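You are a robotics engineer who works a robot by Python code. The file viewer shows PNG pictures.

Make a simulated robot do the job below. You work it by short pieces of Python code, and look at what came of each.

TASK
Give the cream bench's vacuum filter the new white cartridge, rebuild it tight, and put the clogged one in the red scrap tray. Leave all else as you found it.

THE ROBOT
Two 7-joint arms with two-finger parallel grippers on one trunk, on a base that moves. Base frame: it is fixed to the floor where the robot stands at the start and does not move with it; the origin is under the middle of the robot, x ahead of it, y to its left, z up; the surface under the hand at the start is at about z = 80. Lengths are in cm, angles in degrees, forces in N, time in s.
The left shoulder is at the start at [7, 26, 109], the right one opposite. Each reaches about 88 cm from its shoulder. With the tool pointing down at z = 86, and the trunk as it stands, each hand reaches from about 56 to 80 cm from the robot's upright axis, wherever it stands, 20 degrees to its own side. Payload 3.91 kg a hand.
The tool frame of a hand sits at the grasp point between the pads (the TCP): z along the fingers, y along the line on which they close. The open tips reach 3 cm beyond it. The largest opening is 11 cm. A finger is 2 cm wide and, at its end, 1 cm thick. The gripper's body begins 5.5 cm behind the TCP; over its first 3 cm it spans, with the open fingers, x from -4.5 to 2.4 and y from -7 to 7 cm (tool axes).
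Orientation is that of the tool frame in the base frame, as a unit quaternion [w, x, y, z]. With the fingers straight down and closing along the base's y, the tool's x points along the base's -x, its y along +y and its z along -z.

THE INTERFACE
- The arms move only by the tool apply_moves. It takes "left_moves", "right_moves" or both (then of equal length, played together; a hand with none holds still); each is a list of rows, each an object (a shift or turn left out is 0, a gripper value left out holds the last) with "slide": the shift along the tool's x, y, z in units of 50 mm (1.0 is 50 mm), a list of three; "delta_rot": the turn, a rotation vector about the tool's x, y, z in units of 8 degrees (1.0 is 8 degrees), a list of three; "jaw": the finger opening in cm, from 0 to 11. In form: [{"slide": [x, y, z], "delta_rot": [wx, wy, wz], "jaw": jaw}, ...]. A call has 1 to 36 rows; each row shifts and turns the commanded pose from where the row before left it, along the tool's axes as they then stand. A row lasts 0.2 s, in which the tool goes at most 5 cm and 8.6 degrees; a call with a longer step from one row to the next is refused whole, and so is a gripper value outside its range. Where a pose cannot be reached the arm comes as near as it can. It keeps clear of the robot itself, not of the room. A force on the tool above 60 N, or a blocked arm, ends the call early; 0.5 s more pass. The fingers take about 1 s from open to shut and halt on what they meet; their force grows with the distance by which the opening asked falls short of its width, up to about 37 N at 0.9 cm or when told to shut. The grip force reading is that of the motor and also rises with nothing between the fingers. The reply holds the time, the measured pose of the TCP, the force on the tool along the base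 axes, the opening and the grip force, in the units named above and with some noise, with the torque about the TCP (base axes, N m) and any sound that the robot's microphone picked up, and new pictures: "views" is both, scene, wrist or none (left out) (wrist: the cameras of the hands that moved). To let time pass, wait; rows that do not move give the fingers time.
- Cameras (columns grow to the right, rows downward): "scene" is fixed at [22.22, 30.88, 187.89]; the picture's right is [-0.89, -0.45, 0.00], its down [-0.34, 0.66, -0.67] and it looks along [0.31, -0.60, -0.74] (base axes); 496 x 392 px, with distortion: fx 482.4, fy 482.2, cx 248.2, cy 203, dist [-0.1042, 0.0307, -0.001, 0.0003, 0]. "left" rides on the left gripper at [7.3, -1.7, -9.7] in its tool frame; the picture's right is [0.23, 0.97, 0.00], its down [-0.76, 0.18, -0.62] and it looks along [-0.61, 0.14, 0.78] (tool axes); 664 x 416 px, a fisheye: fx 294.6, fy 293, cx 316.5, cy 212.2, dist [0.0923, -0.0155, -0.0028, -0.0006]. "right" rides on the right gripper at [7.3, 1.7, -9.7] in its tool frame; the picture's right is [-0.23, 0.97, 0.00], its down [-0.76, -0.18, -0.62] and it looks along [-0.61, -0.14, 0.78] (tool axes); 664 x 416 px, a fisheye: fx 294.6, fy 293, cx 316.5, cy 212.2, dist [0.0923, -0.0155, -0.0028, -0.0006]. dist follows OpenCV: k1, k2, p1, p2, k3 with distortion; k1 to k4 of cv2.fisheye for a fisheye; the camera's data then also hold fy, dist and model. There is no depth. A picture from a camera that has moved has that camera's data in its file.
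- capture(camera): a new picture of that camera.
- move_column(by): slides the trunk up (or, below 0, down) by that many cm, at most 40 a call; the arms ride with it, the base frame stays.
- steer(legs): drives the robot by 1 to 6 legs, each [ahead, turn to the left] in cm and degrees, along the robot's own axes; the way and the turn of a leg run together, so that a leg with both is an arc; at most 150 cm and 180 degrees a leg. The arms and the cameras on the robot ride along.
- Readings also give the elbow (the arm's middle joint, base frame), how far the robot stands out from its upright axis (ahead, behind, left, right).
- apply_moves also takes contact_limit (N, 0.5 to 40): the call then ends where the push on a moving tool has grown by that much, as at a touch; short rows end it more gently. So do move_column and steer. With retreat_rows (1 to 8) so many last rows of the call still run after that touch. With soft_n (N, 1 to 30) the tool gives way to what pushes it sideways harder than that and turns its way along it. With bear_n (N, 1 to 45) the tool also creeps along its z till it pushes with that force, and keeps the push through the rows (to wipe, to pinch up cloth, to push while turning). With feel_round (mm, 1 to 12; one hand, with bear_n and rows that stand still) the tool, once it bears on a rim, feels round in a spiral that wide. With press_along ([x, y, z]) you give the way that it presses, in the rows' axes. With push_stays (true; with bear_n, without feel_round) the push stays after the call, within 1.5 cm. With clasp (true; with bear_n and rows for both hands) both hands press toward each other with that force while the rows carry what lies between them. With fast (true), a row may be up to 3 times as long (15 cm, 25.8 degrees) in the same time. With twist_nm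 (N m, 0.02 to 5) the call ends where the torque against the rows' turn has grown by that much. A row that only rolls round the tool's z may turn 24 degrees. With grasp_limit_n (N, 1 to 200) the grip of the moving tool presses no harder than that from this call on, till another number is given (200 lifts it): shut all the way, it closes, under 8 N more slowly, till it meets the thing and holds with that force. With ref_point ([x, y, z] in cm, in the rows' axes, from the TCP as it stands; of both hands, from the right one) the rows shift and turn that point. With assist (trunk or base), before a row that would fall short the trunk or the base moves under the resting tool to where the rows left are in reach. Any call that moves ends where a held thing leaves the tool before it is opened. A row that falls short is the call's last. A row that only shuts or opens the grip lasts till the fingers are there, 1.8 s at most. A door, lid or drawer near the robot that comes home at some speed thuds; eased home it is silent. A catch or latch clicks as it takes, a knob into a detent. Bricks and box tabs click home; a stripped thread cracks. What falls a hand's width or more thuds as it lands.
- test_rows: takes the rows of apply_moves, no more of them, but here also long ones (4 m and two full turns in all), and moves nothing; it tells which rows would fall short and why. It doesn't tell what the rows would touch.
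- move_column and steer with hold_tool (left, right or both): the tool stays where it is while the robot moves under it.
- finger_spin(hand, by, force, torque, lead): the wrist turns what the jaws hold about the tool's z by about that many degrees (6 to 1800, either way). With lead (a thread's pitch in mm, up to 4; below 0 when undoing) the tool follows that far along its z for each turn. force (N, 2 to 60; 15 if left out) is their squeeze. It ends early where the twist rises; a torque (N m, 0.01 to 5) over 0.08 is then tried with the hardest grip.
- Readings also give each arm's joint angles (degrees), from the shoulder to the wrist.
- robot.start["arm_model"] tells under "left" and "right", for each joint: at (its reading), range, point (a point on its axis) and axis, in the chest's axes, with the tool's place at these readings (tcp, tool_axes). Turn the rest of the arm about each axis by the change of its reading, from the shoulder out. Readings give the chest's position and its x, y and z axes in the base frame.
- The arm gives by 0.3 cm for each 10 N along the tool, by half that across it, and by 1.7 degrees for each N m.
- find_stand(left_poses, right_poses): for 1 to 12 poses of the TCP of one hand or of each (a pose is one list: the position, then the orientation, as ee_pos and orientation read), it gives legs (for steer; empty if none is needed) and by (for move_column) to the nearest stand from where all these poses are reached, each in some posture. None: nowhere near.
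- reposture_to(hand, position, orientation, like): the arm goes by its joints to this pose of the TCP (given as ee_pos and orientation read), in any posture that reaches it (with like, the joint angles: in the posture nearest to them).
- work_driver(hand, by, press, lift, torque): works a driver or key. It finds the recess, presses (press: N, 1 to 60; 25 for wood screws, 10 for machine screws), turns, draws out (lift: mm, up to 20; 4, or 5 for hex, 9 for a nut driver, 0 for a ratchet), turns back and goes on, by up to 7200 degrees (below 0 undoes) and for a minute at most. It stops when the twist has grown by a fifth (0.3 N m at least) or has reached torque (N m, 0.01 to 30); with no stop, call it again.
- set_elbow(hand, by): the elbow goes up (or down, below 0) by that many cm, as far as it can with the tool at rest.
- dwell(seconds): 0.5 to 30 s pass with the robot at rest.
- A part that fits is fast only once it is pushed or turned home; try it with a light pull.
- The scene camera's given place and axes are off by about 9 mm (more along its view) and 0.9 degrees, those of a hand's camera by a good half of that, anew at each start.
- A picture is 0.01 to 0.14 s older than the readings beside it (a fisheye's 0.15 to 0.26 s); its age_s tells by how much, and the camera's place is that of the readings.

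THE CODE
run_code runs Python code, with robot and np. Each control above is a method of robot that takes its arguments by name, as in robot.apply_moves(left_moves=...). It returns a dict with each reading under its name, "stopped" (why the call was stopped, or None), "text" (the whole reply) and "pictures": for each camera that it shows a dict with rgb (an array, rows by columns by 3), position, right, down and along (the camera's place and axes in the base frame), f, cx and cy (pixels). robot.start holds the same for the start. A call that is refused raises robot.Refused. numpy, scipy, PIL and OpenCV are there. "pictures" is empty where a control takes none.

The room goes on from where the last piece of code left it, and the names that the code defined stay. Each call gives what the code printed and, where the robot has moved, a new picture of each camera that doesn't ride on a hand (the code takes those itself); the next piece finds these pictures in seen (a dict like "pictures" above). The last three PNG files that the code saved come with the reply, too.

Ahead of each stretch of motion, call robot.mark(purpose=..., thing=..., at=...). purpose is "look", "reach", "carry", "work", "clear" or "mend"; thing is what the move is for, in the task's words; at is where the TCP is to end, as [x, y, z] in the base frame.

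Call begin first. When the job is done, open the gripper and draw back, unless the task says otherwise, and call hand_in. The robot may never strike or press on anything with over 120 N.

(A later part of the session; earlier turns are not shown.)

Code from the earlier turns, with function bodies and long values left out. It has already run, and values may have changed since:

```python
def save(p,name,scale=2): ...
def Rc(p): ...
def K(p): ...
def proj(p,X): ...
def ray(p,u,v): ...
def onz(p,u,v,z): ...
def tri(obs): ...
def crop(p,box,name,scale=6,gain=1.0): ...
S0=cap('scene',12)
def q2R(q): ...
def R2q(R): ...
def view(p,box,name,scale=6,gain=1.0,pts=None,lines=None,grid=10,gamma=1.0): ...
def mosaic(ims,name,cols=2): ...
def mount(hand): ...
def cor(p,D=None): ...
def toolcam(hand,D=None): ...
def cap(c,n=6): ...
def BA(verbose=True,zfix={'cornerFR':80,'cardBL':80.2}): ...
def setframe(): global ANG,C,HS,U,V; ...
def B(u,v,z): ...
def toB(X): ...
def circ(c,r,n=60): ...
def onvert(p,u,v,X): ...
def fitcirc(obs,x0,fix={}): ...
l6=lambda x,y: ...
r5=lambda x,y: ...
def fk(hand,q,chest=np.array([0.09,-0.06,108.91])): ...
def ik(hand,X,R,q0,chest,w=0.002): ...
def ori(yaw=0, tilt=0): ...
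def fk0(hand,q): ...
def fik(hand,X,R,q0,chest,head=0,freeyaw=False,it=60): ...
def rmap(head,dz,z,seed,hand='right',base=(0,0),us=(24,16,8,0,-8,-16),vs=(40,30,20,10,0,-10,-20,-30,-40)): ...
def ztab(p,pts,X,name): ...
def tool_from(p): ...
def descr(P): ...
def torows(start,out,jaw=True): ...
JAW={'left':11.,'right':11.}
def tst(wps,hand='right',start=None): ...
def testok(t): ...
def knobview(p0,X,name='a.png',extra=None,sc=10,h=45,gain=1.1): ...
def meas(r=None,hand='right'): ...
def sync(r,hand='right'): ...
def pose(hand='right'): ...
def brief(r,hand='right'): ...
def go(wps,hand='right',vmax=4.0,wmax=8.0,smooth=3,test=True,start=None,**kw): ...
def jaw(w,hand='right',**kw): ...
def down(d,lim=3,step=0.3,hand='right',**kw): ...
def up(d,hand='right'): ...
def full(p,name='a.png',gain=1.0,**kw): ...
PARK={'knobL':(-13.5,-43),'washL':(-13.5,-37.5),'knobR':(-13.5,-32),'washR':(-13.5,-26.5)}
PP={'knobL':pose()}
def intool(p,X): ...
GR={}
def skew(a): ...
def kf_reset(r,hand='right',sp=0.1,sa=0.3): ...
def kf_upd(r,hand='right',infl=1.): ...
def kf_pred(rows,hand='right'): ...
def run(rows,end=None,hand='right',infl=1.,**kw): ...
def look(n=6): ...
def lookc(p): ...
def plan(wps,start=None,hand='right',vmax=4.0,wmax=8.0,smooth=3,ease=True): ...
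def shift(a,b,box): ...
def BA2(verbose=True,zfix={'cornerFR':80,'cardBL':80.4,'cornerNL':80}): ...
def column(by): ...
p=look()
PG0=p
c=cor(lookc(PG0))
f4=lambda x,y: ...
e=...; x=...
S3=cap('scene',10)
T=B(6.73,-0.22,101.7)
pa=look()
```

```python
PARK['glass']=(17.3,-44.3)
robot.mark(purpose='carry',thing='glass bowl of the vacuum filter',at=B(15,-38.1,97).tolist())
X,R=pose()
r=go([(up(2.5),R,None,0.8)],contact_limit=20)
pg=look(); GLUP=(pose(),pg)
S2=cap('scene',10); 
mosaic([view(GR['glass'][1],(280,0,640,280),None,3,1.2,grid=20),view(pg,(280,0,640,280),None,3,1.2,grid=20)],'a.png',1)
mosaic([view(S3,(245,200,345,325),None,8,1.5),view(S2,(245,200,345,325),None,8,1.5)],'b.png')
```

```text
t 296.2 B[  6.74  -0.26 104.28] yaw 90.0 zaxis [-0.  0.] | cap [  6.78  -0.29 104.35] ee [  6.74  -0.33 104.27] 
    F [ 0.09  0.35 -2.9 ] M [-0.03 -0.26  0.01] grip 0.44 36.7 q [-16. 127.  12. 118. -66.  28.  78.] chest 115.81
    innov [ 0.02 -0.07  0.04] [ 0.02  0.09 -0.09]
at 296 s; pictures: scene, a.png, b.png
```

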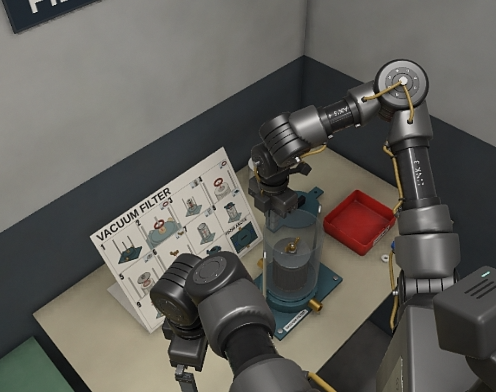

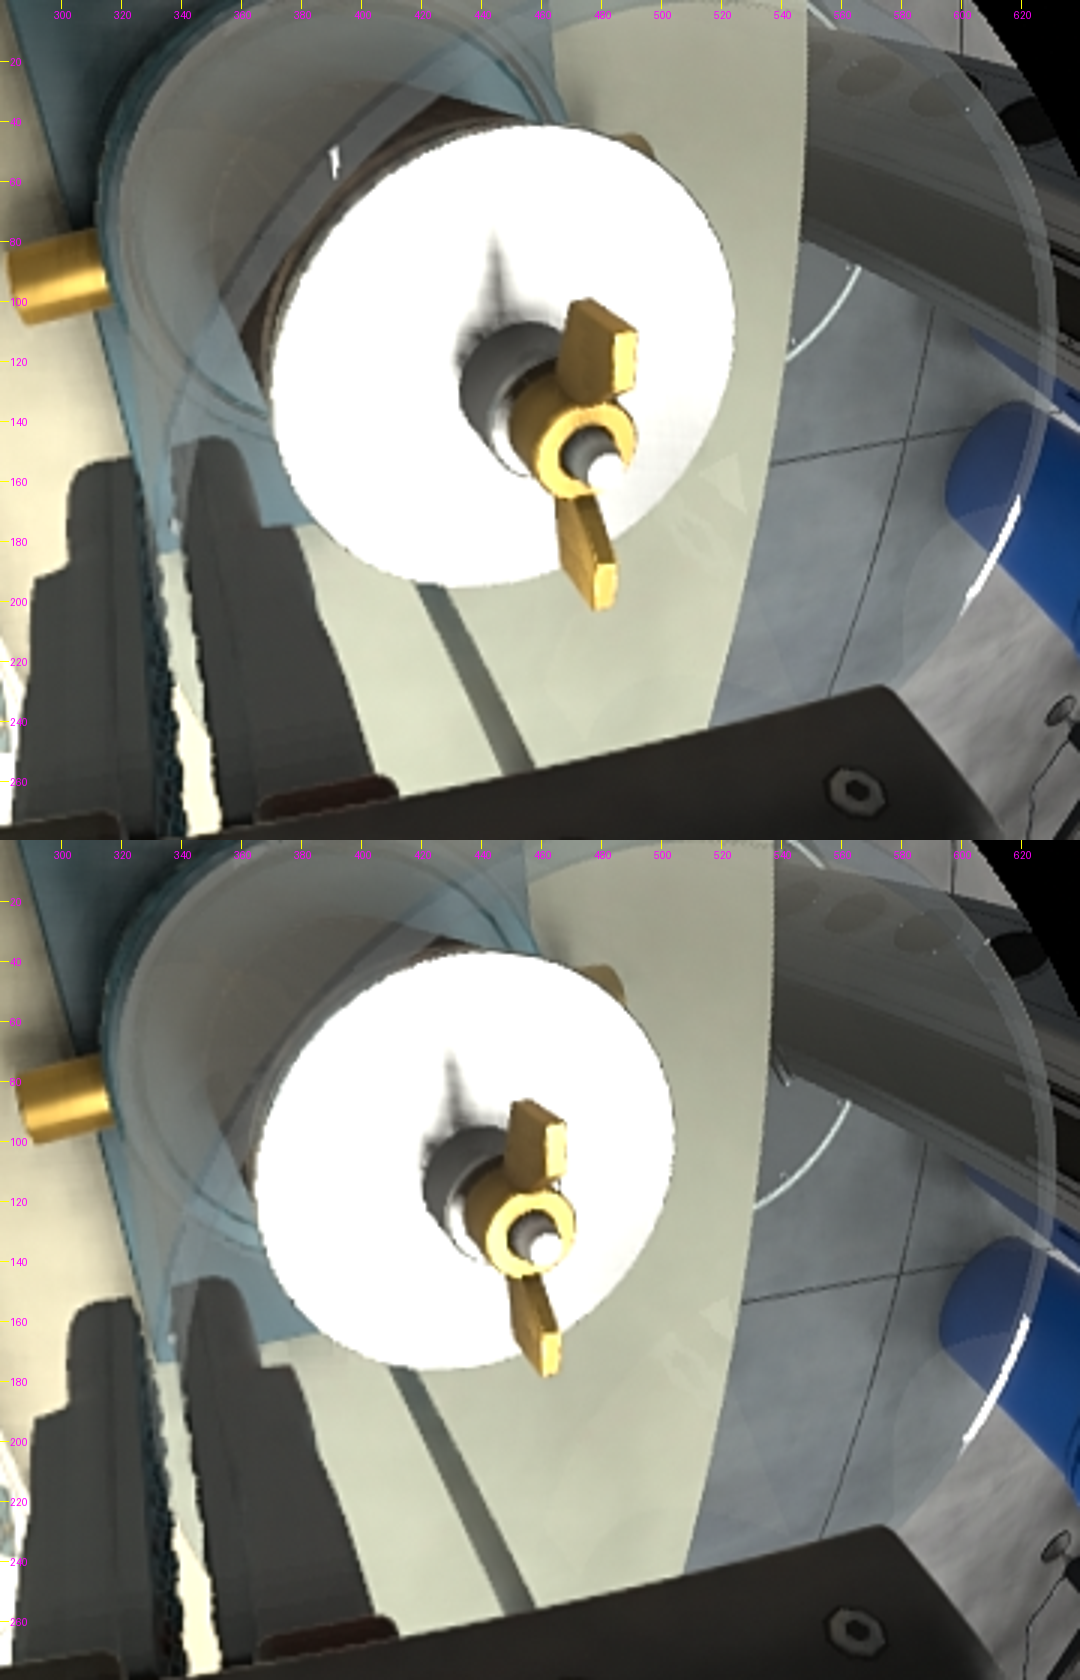

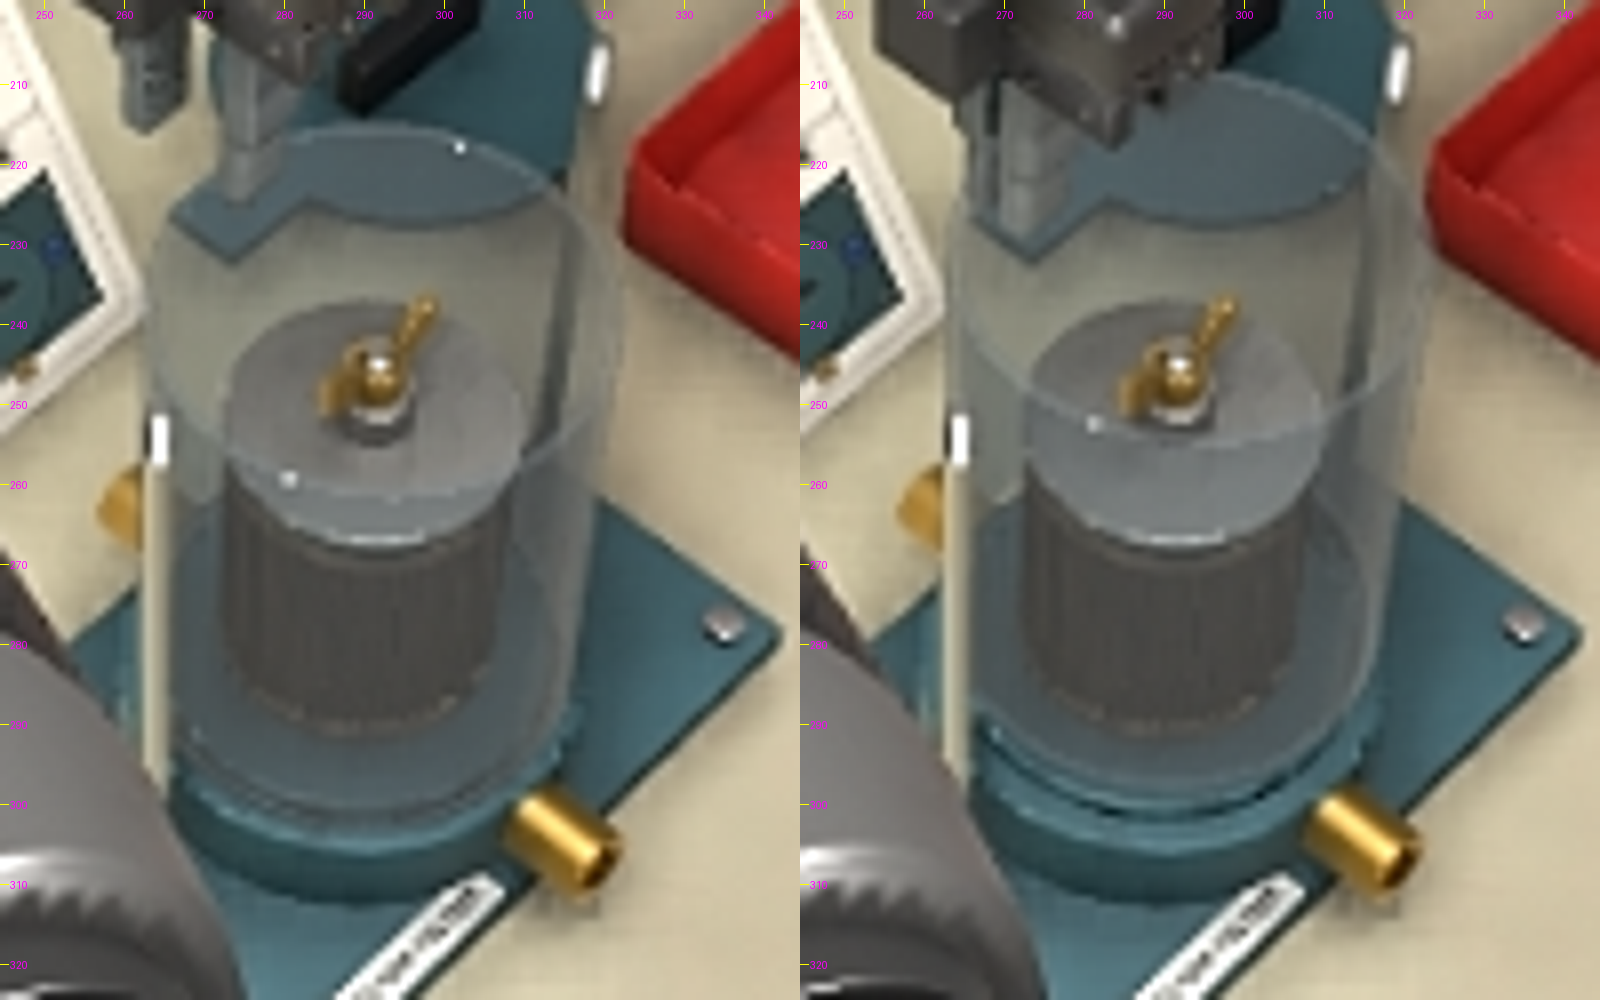

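```python
def GP(u,v,z,yaw,sp=None):
    a=np.radians(yaw-90); w=(B(u+6.62*np.cos(a),v+6.62*np.sin(a),z),ori(yaw))
    return w+(None,sp) if sp else w
X,R=pose()
wp=[(np.array([X[0],X[1],119.6]),R,None,2.5),GP(3,-.2,119.6,90),GP(10,-2,119.4,96),GP(15,-13,118,122),GP(17.3,-28,113,160),GP(17.3,-42,107,195),GP(17.3,-44.3,102,200),GP(17.3,-44.3,98.2,200,1.5)]
s,out=plan(wp,vmax=3.2)
for Xp,Rp,j in out:
    cen=toB(Xp+Rp@np.array([0,6.62,16.55])); print(cen,end=' ')
```

```text
[ 0.11 -0.25 88.41] [ 0.11 -0.25 90.14] [ 0.11 -0.25 92.58] [ 0.11 -0.25 95.03] [ 0.11 -0.25 97.47] [ 0.11 -0.25 99.92] [  0.62  -0.25 101.97] [  2.49  -0.38 102.94] [  5.48  -0.86 102.98] [  8.4   -1.91 102.86] [ 10.6   -4.04 102.59] [ 12.17  -7.19 102.2 ] [ 13.69 -10.49 101.76] [ 14.8  -13.76 101.1 ] [ 15.4  -17.   100.18] [ 15.83 -20.17  99.15] [ 16.34 -23.24  98.12] [ 16.87 -26.22  97.08] [ 17.2  -29.17  95.97] [ 17.28 -32.11  94.79] [ 17.29 -34.99  93.59] [ 17.3  -37.76  92.38] [ 17.31 -40.35  91.07] [ 17.3  -42.36  89.14] [ 17.3  -43.64  86.71] [ 17.3  -44.22  84.64] [ 17.3  -44.3   83.09] [ 17.3  -44.3   82.05] [ 17.3  -44.3   81.65] [ 17.3  -44.3   81.65]
at 296 s; pictures: none, as the robot has not moved
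```

```python
r=go(wp,vmax=3.2)
pg1=look(); full(pg1,gain=1.3)
r=down(2.8,3,0.25)
PP['glass']=pose(); pg2=look()
S2=cap('scene',10); view(S2,(240,100,400,260),'b.png',6,1.3)
```

```text
t 302.9 B[ 15.01 -38.12  98.17] yaw -160.0 zaxis [-0.  0.] | cap [ 14.92 -38.19  98.05] ee [ 15.   -38.33  98.19] 
    F [-0.79  0.47 -3.1 ] M [0.22 0.09 0.02] grip 0.44 36.7 q [-22. 122. -53.  63. -17.  56. -71.] chest 115.81
    innov [-0.08 -0.18 -0.08] [ 0.05 -0.07  0.13]
t 304.8 B[ 15.   -38.11  97.21] yaw -160.0 zaxis [0. 0.] | cap [ 14.87 -38.01  97.18] ee [ 15.12 -38.18  97.25] 
    F [ 0.03 -0.09 -1.3 ] M [-0.23  0.04  0.05] grip 0.44 36.5 q [-23. 121. -53.  64. -17.  54. -71.] chest 115.81
   >> stopped in row 7 (right hand): the force on the tool changed by as much as was asked; the commanded pose now lies on the row's line, as far along as the tool got ["stopped in row 7 (right hand): the force on the tool changed by as much as was asked; the commanded pose now lies on the row's line, as far along as the tool got"]
    innov [-0.01  0.03  0.68] [-0.03 -0.07 -0.  ]
at 305 s; pictures: scene, a.png, b.png
```

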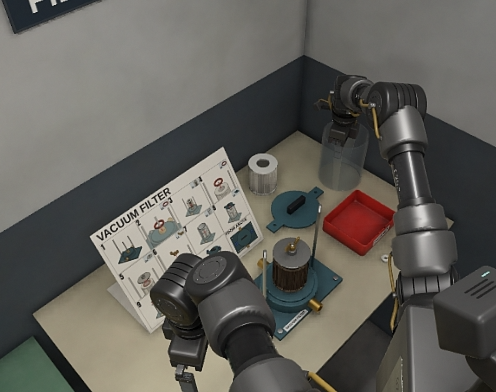

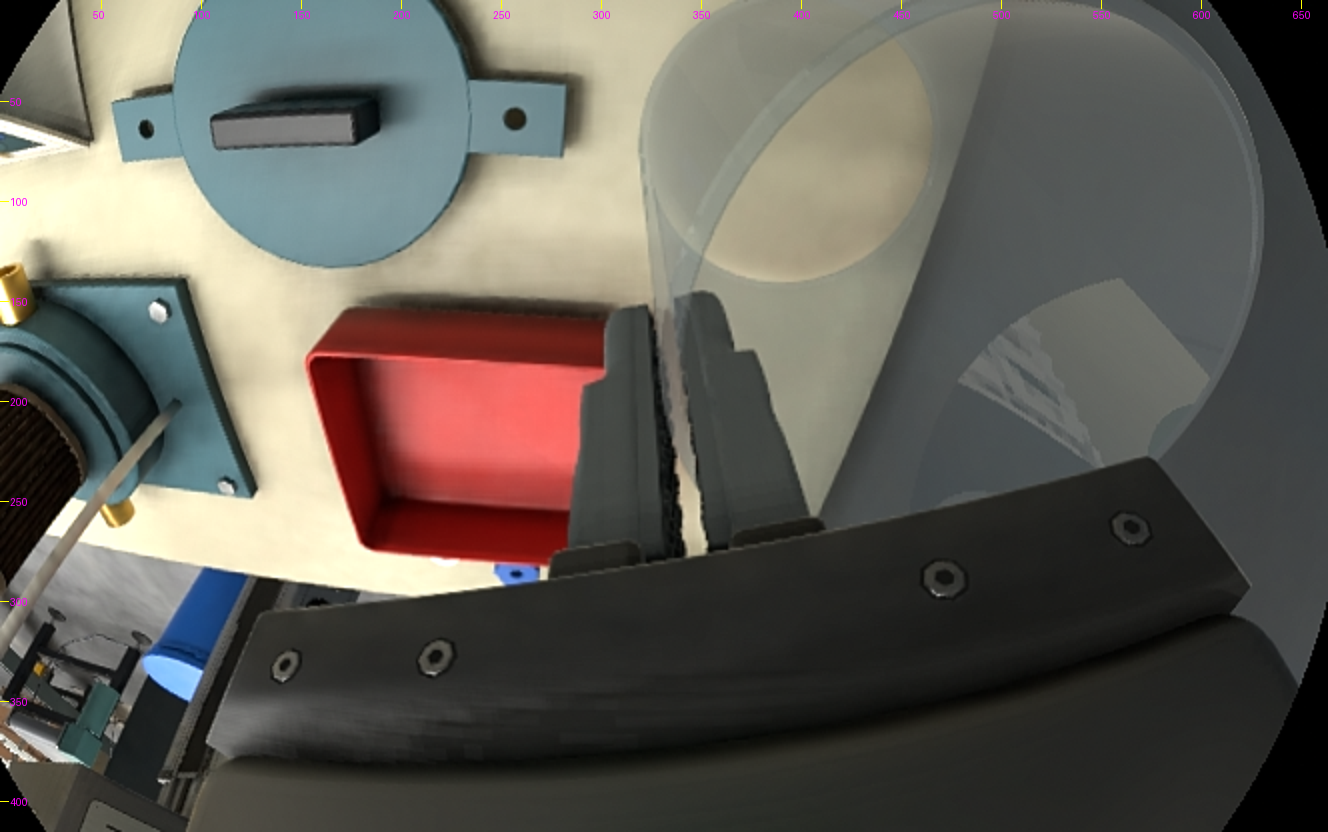

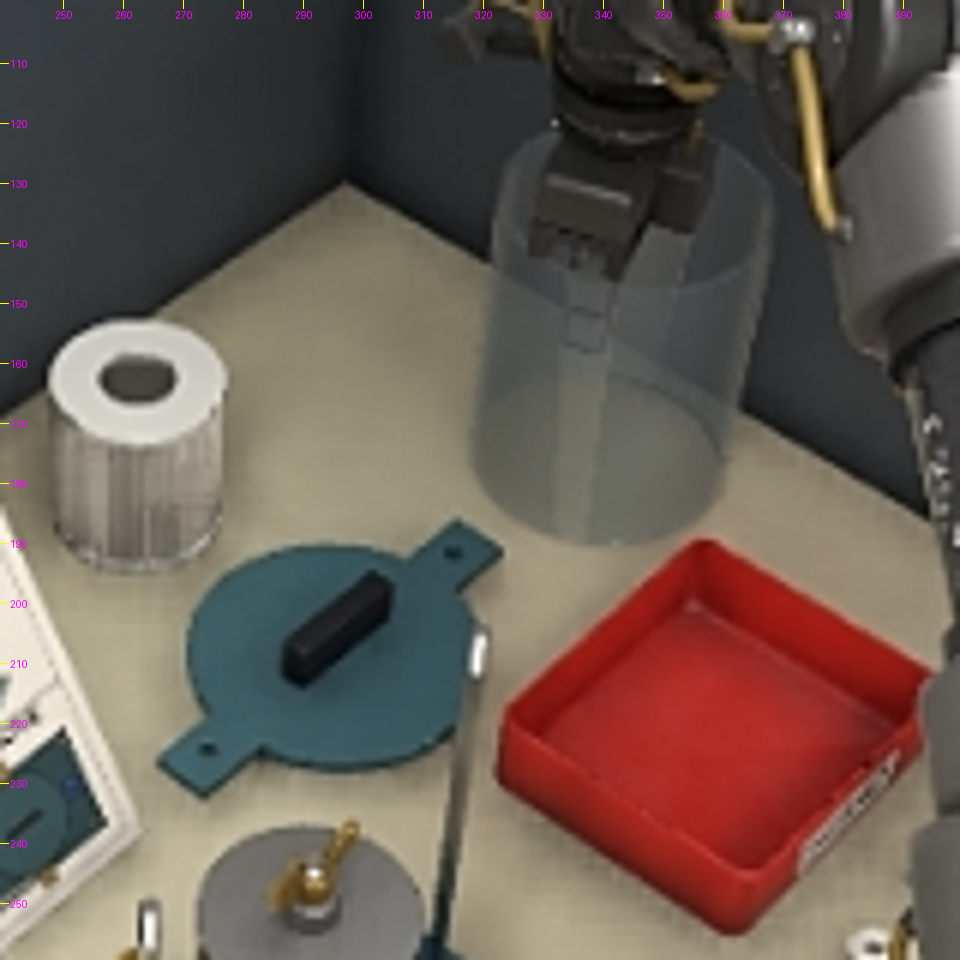

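```python
robot.mark(purpose='clear',thing='glass bowl of the vacuum filter',at=up(6).tolist())
r=jaw(2.0); pg3=look()
c=cor(lookc(PG0))
# wing direction from the earlier picture
c=cor(PG0); w1=onz(c,442.3,70,100.7); w2=onz(c,445,145.5,100.7); print(toB(w1),toB(w2),np.linalg.norm(w1-w2))
d=toB(w2)-toB(w1); WY=np.degrees(np.arctan2(-d[0],d[1])); print('wing yaw',WY)
robot.mark(purpose='reach',thing='wing nut of the vacuum filter',at=B(0,0,101.7).tolist())
X,R=pose()
r=go([(up(5.5),R,None,2),(B(13,-31,109),ori(197),4),(B(6,-12,112),ori(180+WY+4),5.8),(B(0,-1,111),ori(180+WY),6),(B(0,0,108),ori(180+WY),None,2),(B(0,0,105.5),ori(180+WY),None,1.5)])
p=look(); PW0=p; knobview(lookc(p),C,'a.png',extra=[(100.1,.3),(99.5,.85),(98,1.2),(96.8,1.2)],h=55,sc=8,gain=.9)
mosaic([view(q,(280,0,640,280),None,3,1.2,grid=20) for q in (pg2,pg3)],'b.png',1)
```

```text
t 305.3 B[ 15.01 -38.11  97.21] yaw -160.0 zaxis [0. 0.] | cap [ 14.91 -38.02  97.17] ee [ 15.15 -38.18  97.24] 
    F [-0.11  0.5  -0.61] M [-0.   -0.02  0.02] grip 2.06 0.1 q [-23. 121. -53.  63. -17.  54. -71.] chest 115.81
    innov [ 0.03  0.02 -0.01] [-0.03 -0.07  0.07]
[  0.08  -2.44 100.7 ] [  0.07   2.21 100.7 ] 4.6478838055521905
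wing yaw 0.044038647996284985
t 309.6 B[  0.03   0.01 105.54] yaw -180.0 zaxis [-0.  0.] | cap [  0.01   0.07 105.57] ee [  0.13  -0.02 105.6 ] 
    F [0.73 0.04 0.4 ] M [-0.02  0.02  0.  ] grip 5.96 0.1 q [ -5. 130.   6. 132. -60.  28.  -2.] chest 115.73
    innov [0.07 0.03 0.09] [-0.08 -0.02 -0.08]
at 310 s; pictures: scene, a.png, b.png
```

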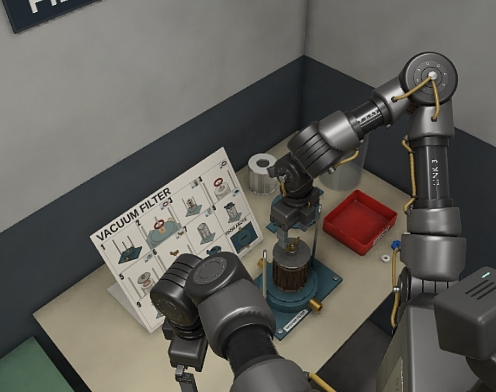

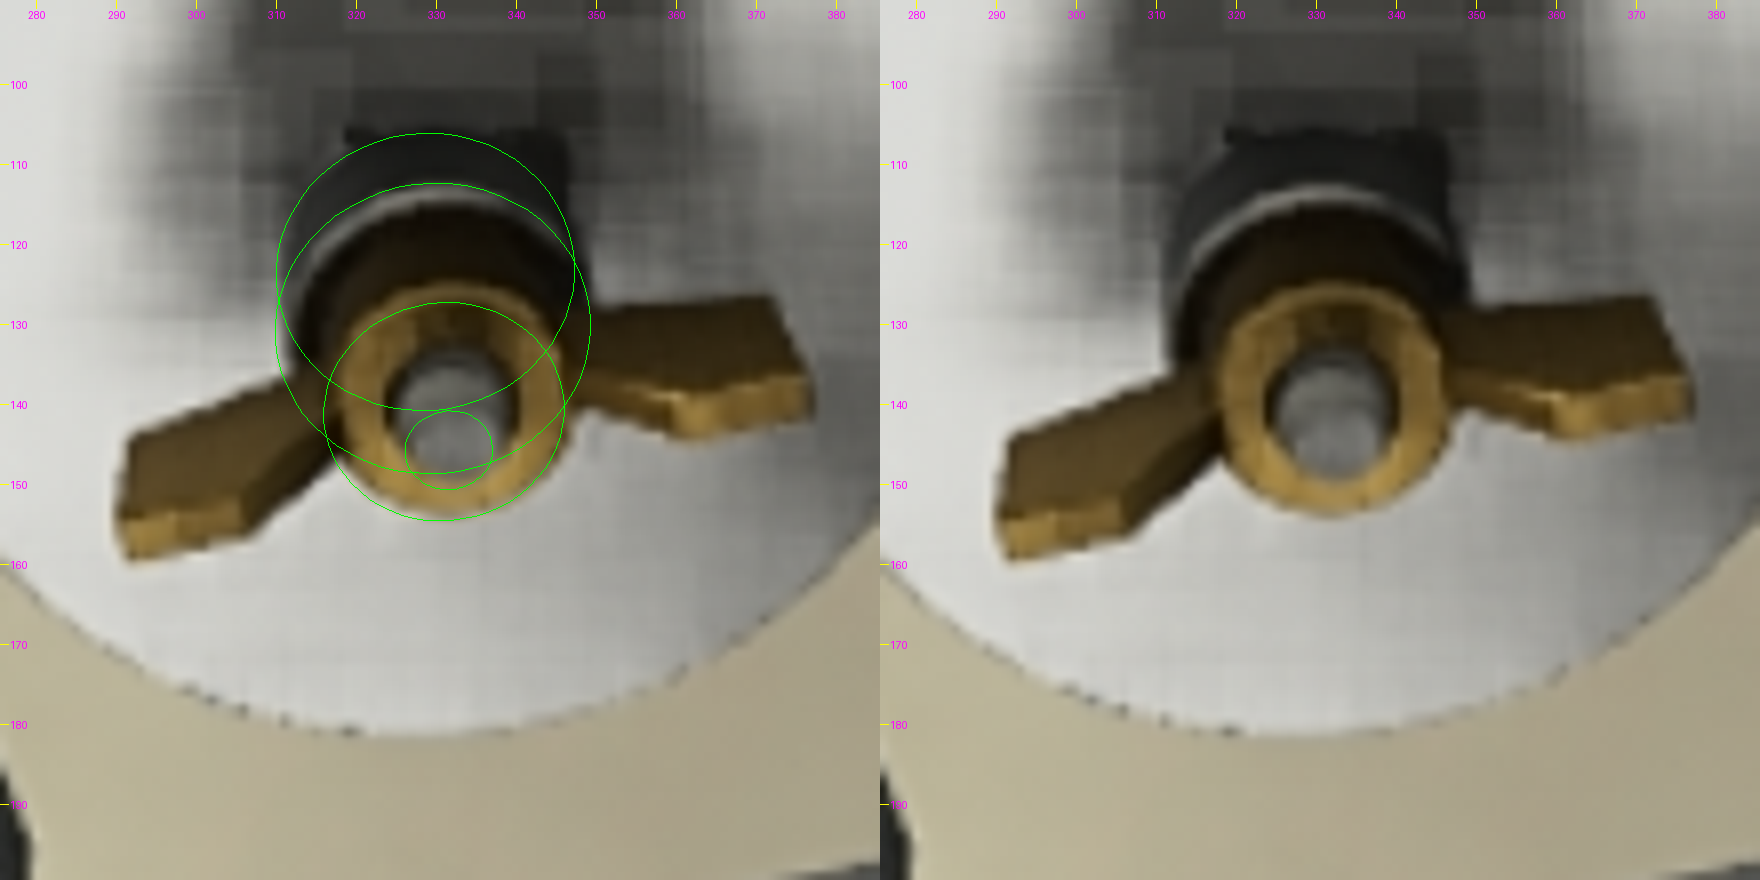

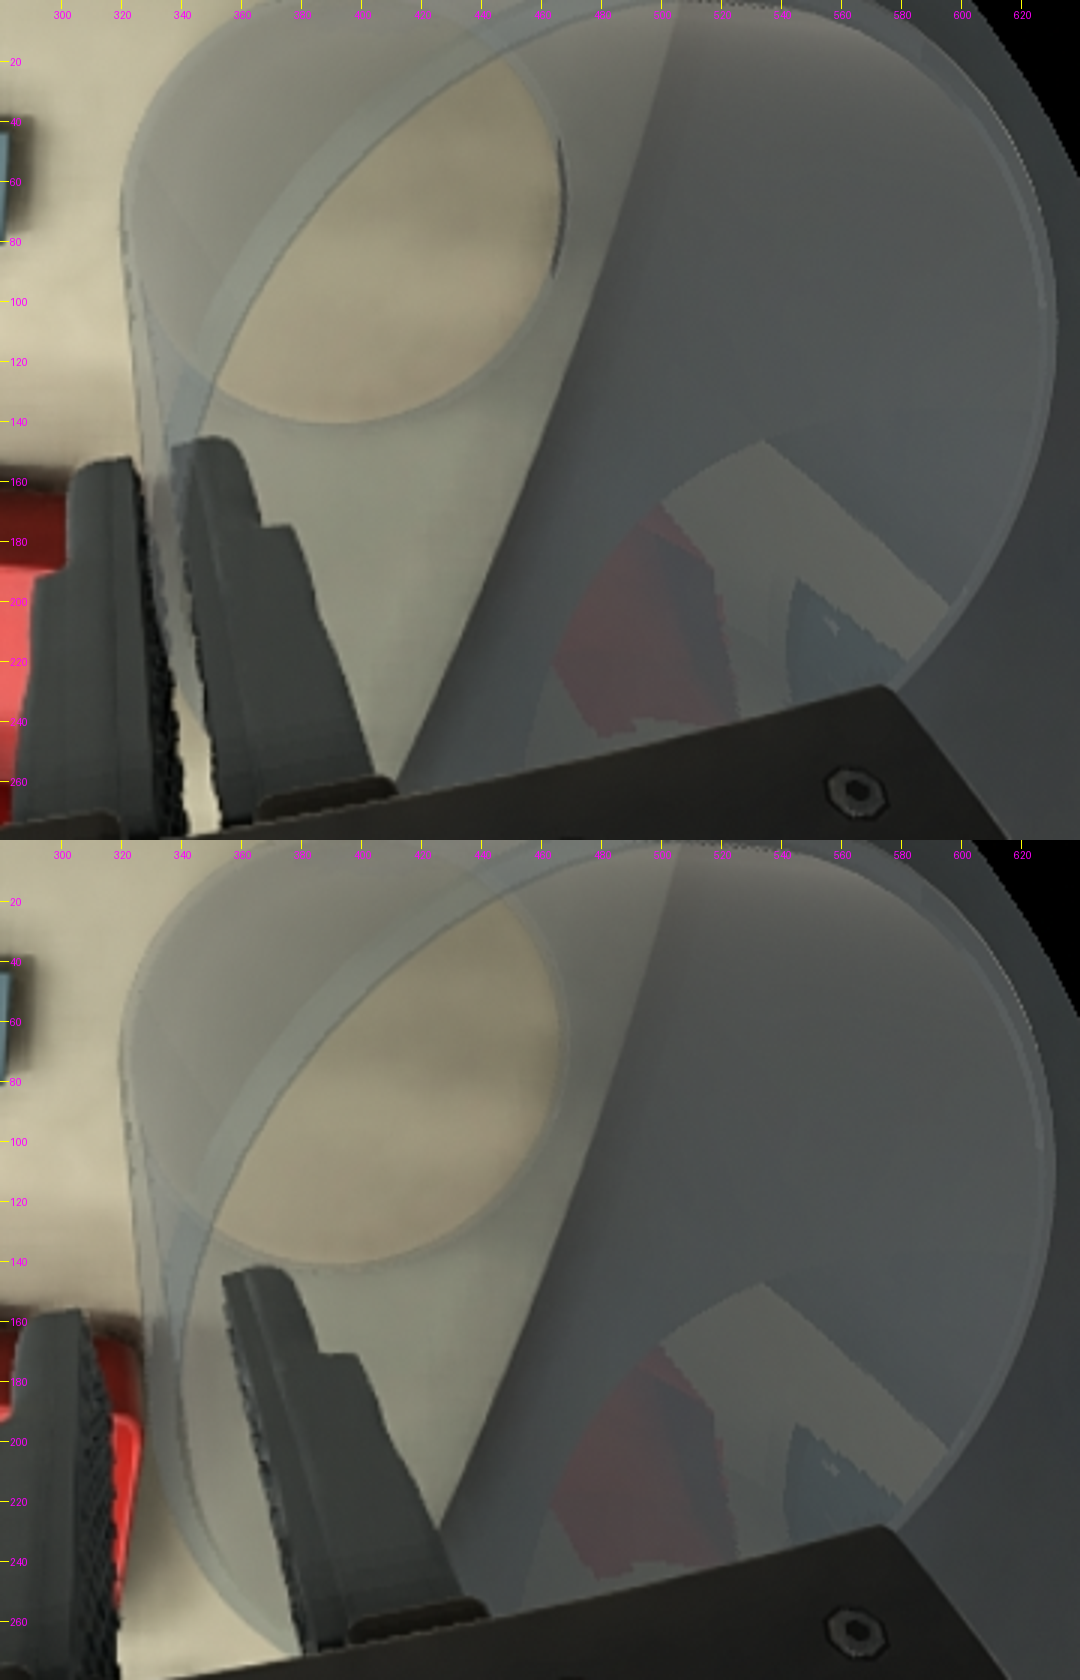

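```python
ca,cb,cc_,cd=cor(PG0),cor(GR['glass'][1]),cor(pg),cor(PW0)
for n,o in {'tip':[(ca,442,108),(cb,481,156.7),(cc_,461,135.5),(cd,331.7,145)],'hubtop':[(ca,438.2,104.5),(cb,475,151),(cc_,456,130.5),(cd,332,139.3)],
 'wingR top':[(ca,442,70),(cb,488.7,110),(cd,376.8,139)],'wingL top':[(ca,445,145.5),(cb,480.5,202),(cd,290.7,156.8)],'wingR low':[(ca,433.5,65),(cd,372.8,128.5)]}.items():
    X,e=tri(o); print(n,toB(X),np.abs(e).max())
```

```text
tip [ -0.06   0.01 100.12] 2.7
hubtop [ 0.01 -0.06 99.62] 2.7
wingR top [ -0.03  -2.42 100.58] 3.4
wingL top [ -0.02   2.31 100.56] 2.8
wingR low [ 0.05 -2.42 99.22] 0.5
at 310 s; pictures: none, as the robot has not moved
```

```python
c=cor(lookc(PW0)); a=onz(c,332,139.3,99.6); b=onz(c,331.7,145,100.15); print(toB(a),toB(b))
T=(a+b)/2; T[2]=101.6
r=go([(T+[0,0,1.5],ori(180),5.7),(T,ori(180),5.7,1.0)],vmax=2)
pk0=look(); 
print(toB(onz(cor(pk0),*proj(cor(lookc(pk0)),[T[0],T[1],100.15]),100.15)))
knobview(lookc(pk0),T,'a.png',extra=[(100.15,.3),(99.6,.85),(98,1.2),(96.8,1.2)],h=70,sc=6,gain=.9)
```

```text
[ 0.15 -0.08 99.6 ] [  0.07  -0.02 100.15]
t 311.2 B[  0.1   -0.05 101.58] yaw -180.0 zaxis [ 0. -0.] | cap [  0.07  -0.02 101.54] ee [  0.08  -0.07 101.53] 
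    F [-0.06  0.19 -0.2 ] M [ 0.03 -0.02 -0.04] grip 5.76 0.0 q [-10. 127.   5. 134. -59.  21.  -0.] chest 115.73
    innov [-0.03  0.   -0.06] [-0.08  0.01  0.02]
[  0.11  -0.03 100.15]
at 311 s; pictures: scene, a.png
```

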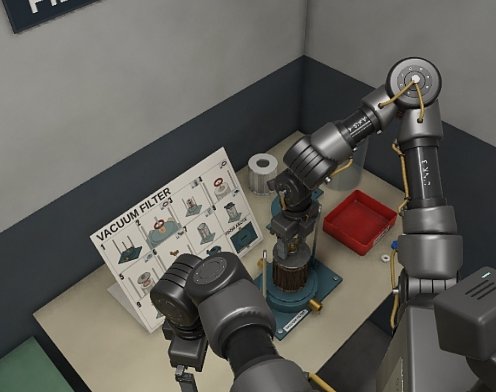

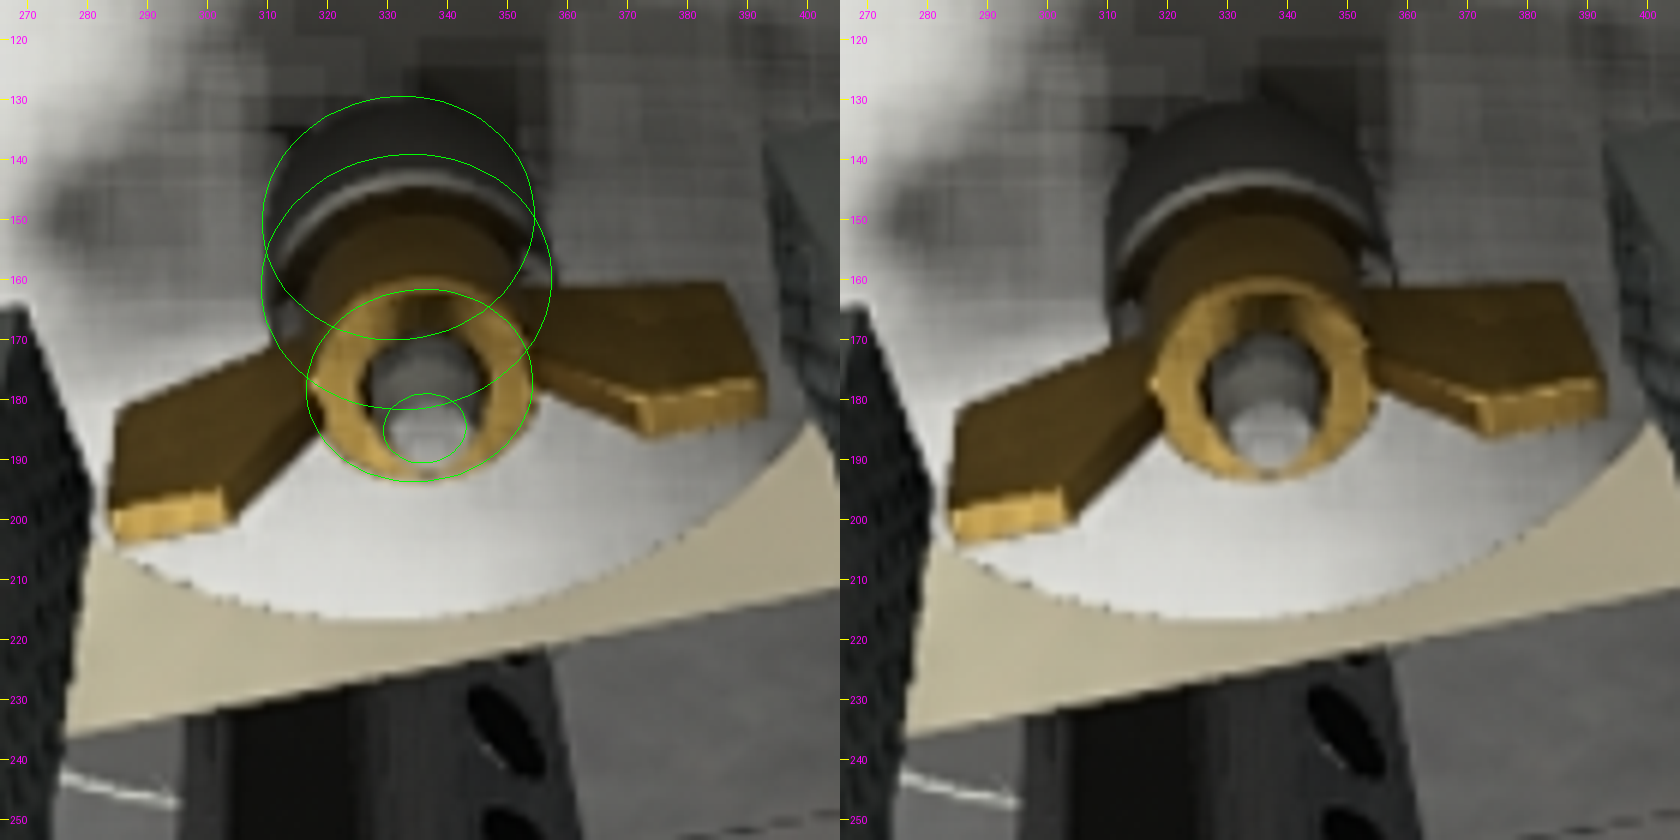

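```python
robot.mark(purpose='work',thing='wing nut of the vacuum filter',at=(T+[0,0,.7]).tolist())
r=robot.finger_spin(hand='right',by=-330,force=20,torque=1.0,lead=-1.25); kf_reset(r); brief(r)
pk1=look()
mosaic([view(pk0,(260,110,420,250),None,5,1.0),view(pk1,(260,110,420,250),None,5,1.0)],'a.png')
```

```text
t 335.9 B[  0.07  -0.33 101.17] yaw 133.5 zaxis [-0.01  0.  ] | cap [ -0.02  -0.36 101.03] ee [  0.16  -0.29 101.31] 
    F [0.38 0.24 0.47] M [-0.02  0.   -0.01] grip 2.3 36.3 q [-10. 127.   5. 134. -59.  21.  46.] chest 115.73
   >> the grip shut on nothing ['fingers rolled: -58.0', 'strokes: 2', 'stopped: the grip shut on nothing']
at 336 s; pictures: scene, a.png
```

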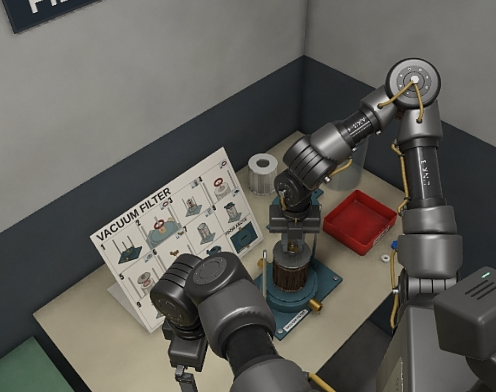

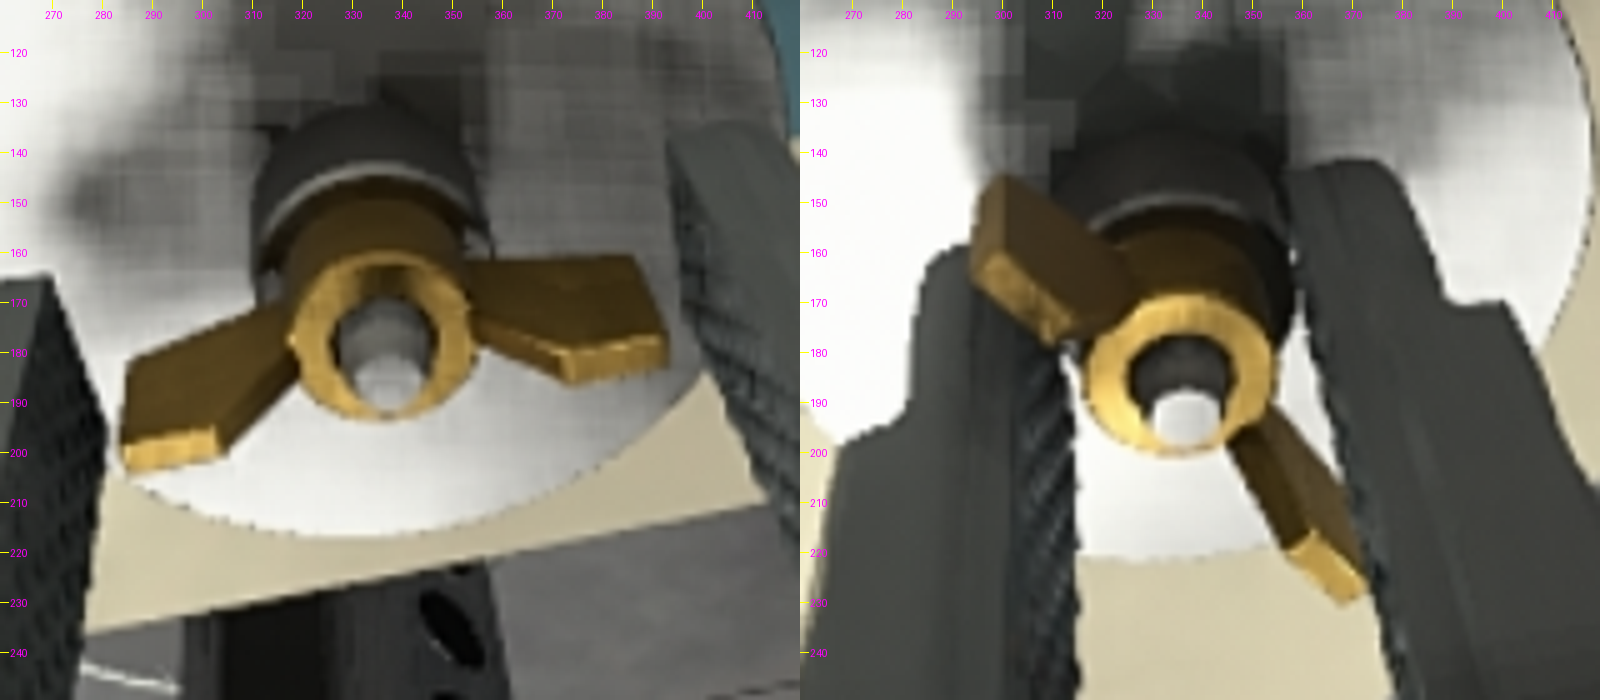

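```python
print(r['text'][-400:])
c=cor(lookc(pk1)); w1=onz(c,296.5,161,100.6); w2=onz(c,370,228.5,100.6); print(toB(w1),toB(w2),np.linalg.norm(w1-w2))
d=toB(w1)-toB(w2); print('wing yaw',np.degrees(np.arctan2(-d[0],d[1])))
print('tip',toB(onz(c,336.5,193.3,100.15)),'hub',toB(onz(c,335.7,184.3,99.6)))
full(pk1)
```

```text
-10.0, 126.7, 4.9, 134.0, -58.6, 20.8, 45.7]
right_elbow: [28.74, -50.41, 137.77]
trunk travel left (down, up): [-66.8, 27.2]
robot x, y, heading: [0.03, -0.57, 15.4]
stands out: [50.1, 28.4, 32.9, 64.6]
chest position: [-0.01, -0.07, 115.73]
chest axes: [[0.9628, 0.2701, -0.0002], [-0.2701, 0.9628, 0.0002], [0.0002, -0.0002, 1.0]]
fingers rolled: -58.0
strokes: 2
stopped: the grip shut on nothing
[  2.31  -0.97 100.6 ] [ -2.18   0.48 100.6 ] 4.714012102526572
wing yaw -107.89771466430561
tip [ -0.    -0.18 100.15] hub [ 0.05 -0.27 99.6 ]
at 336 s; pictures: a.png
```

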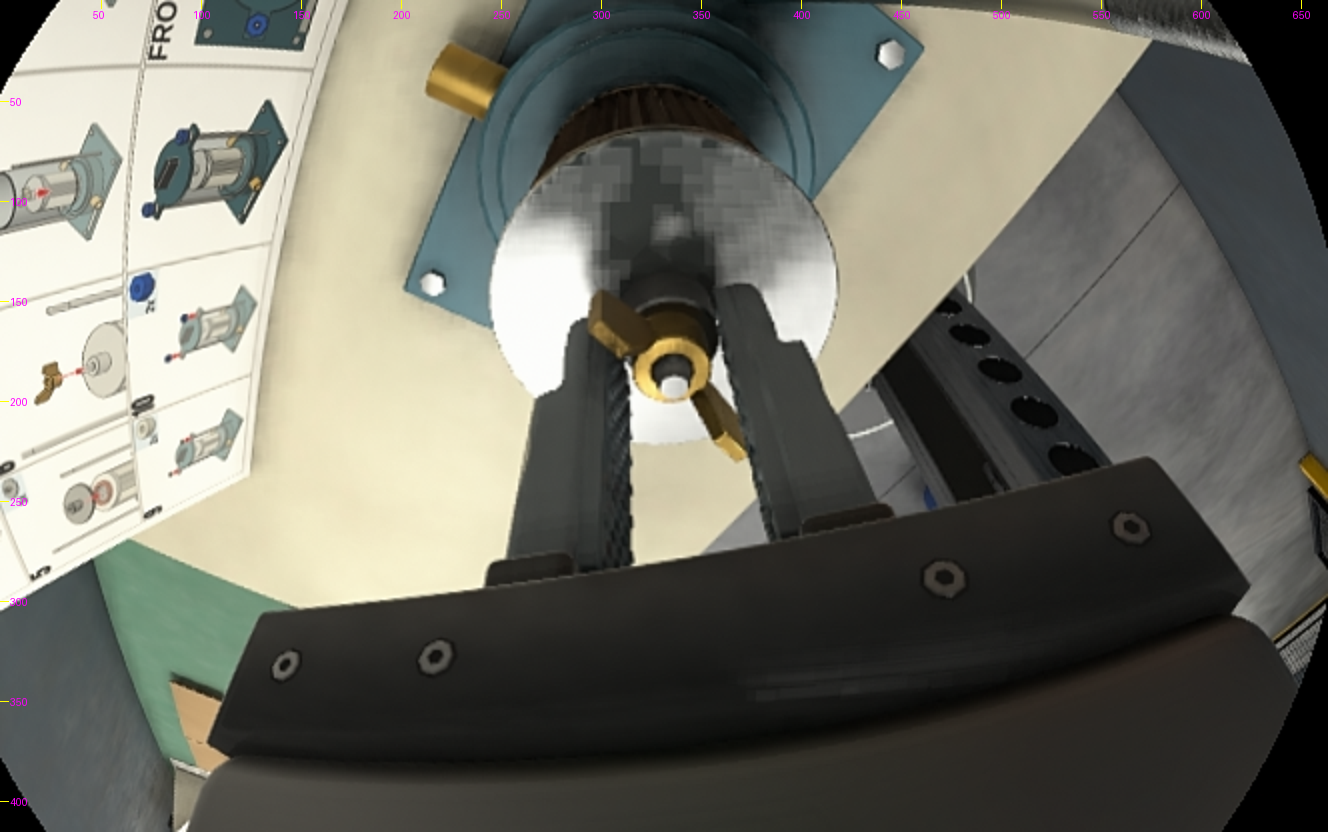

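```python
robot.mark(purpose='mend',thing='wing nut of the vacuum filter',at=B(0,0,101.6).tolist())
def rollrows(deg,dz=0,step=23.5):
    n=int(np.ceil(abs(deg)/step)); return [{'delta_rot':[0,0,deg/n/8]} for i in range(n)]
r=jaw(5.9); kf_reset(r)
p=look(); c=cor(lookc(p))
T=B(0.03,-0.2,101.65)
r=go([(T,ori(72))],smooth=2)
pk1=look(); knobview(lookc(pk1),T,'a.png',extra=[(100.15,.3),(99.6,.85),(98.2,1.2),(96.8,1.2)],h=70,sc=6,gain=.9)
```

```text
t 336.7 B[  0.08  -0.34 101.15] yaw 133.5 zaxis [-0.01  0.  ] | cap [  0.01  -0.38 101.01] ee [  0.18  -0.3  101.28] 
    F [-0.08 -0.05  0.03] M [-0.03 -0.04  0.  ] grip 5.95 0.0 q [-10. 127.   5. 134. -59.  21.  46.] chest 115.73
    innov [ 0.03 -0.02 -0.03] [-0.01  0.09 -0.  ]
t 339.1 B[ -0.01  -0.1  101.73] yaw 72.0 zaxis [0. 0.] | cap [ -0.12   0.01 101.83] ee [  0.05  -0.08 101.72] 
    F [-1.04 -0.04 -0.1 ] M [-0.    0.03  0.01] grip 5.95 0.1 q [ -9. 128.   5. 134. -58.  21. 108.] chest 115.73
    innov [-0.06  0.16  0.12] [ 0.09 -0.08 -0.02]
at 339 s; pictures: scene, a.png
```

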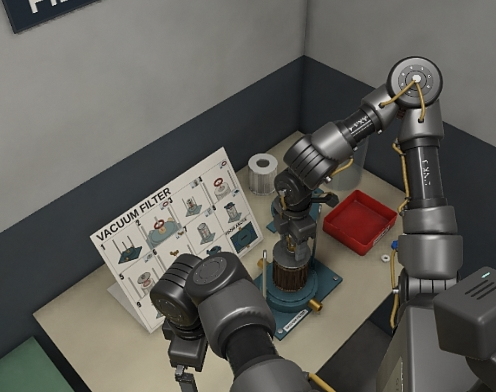

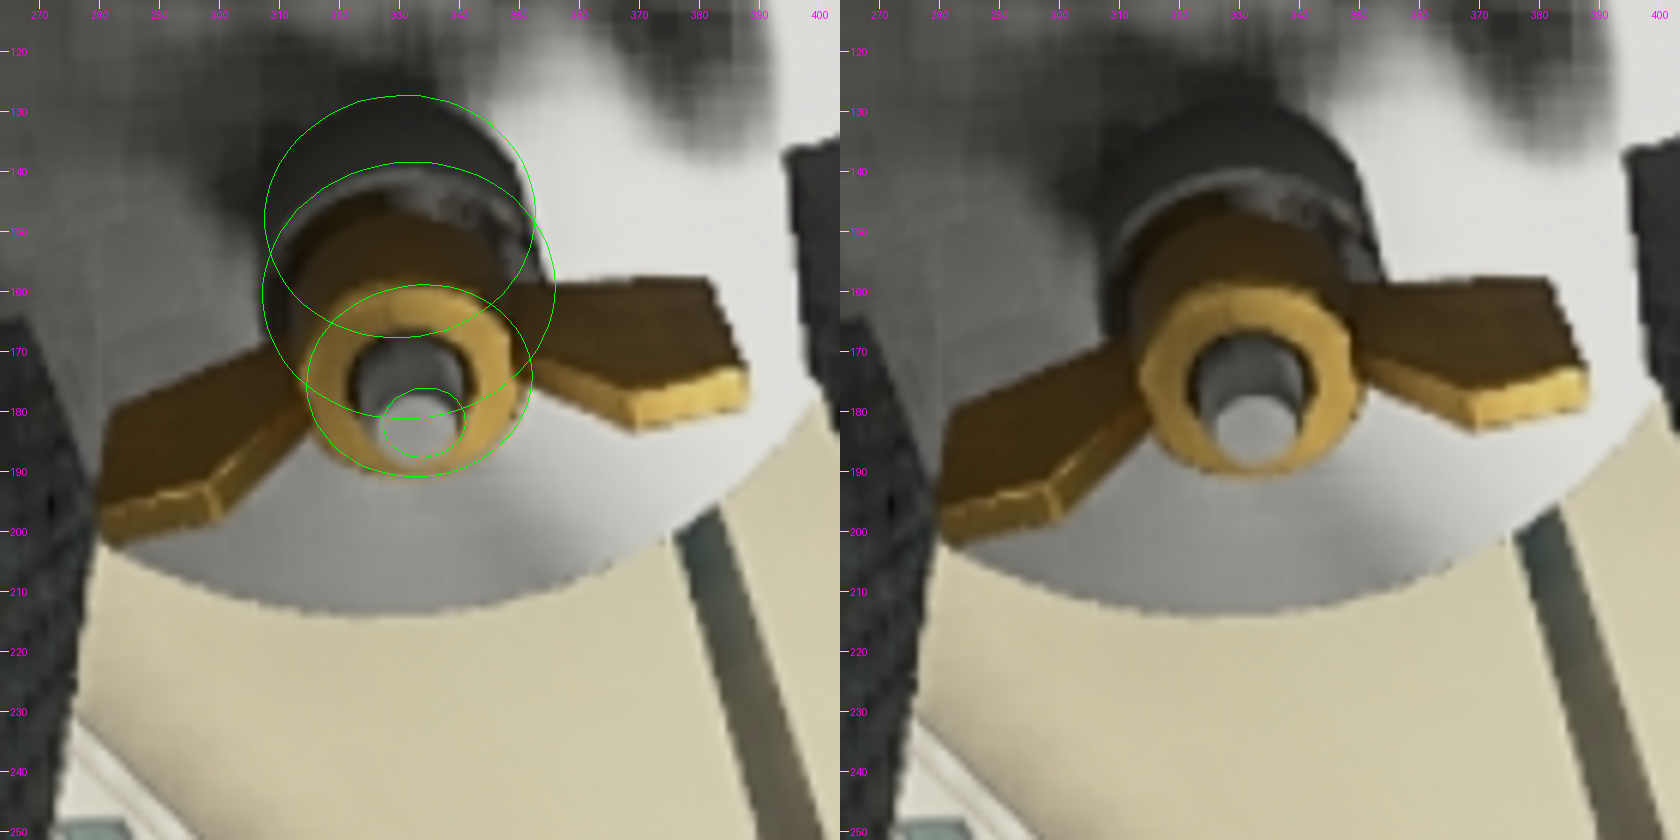

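```python
robot.mark(purpose='work',thing='wing nut of the vacuum filter',at=B(0,0,102.2).tolist())
rows=[{'slide':[0,-0.15/5,0],'jaw':5.4},{'jaw':0}]
r=run(rows,grasp_limit_n=18,infl=2); JAW['right']=0
pa=look()
r=run(rollrows(-265),twist_nm=0.6,infl=2)
pb=look()
mosaic([view(q,(260,110,420,250),None,5,1.0) for q in (pa,pb)],'a.png')
```

```text
t 340.0 B[  0.13  -0.13 101.73] yaw 72.0 zaxis [0. 0.] | cap [  0.07   0.   101.76] ee [  0.1   -0.08 101.72] 
    F [-1.93 -0.23  0.8 ] M [ 0.08  0.1  -0.01] grip 4.74 12.0 q [-10. 128.   5. 134. -58.  21. 108.] chest 115.74
    innov [-0.05  0.11  0.02] [-0.23 -0.04 -0.05]
t 342.9 B[  0.14  -0.13 101.74] yaw -23.0 zaxis [0. 0.] | cap [  0.19  -0.18 101.75] ee [  0.23  -0.14 101.81] 
    F [-0.96 -3.07  3.2 ] M [ 0.03  0.04 -0.02] grip 4.72 17.9 q [ -10.  126.    7.  134.  -61.   21. -158.] chest 115.73
    innov [ 0.08 -0.03  0.05] [-0.22 -0.06  0.12]
at 343 s; pictures: scene, a.png
```

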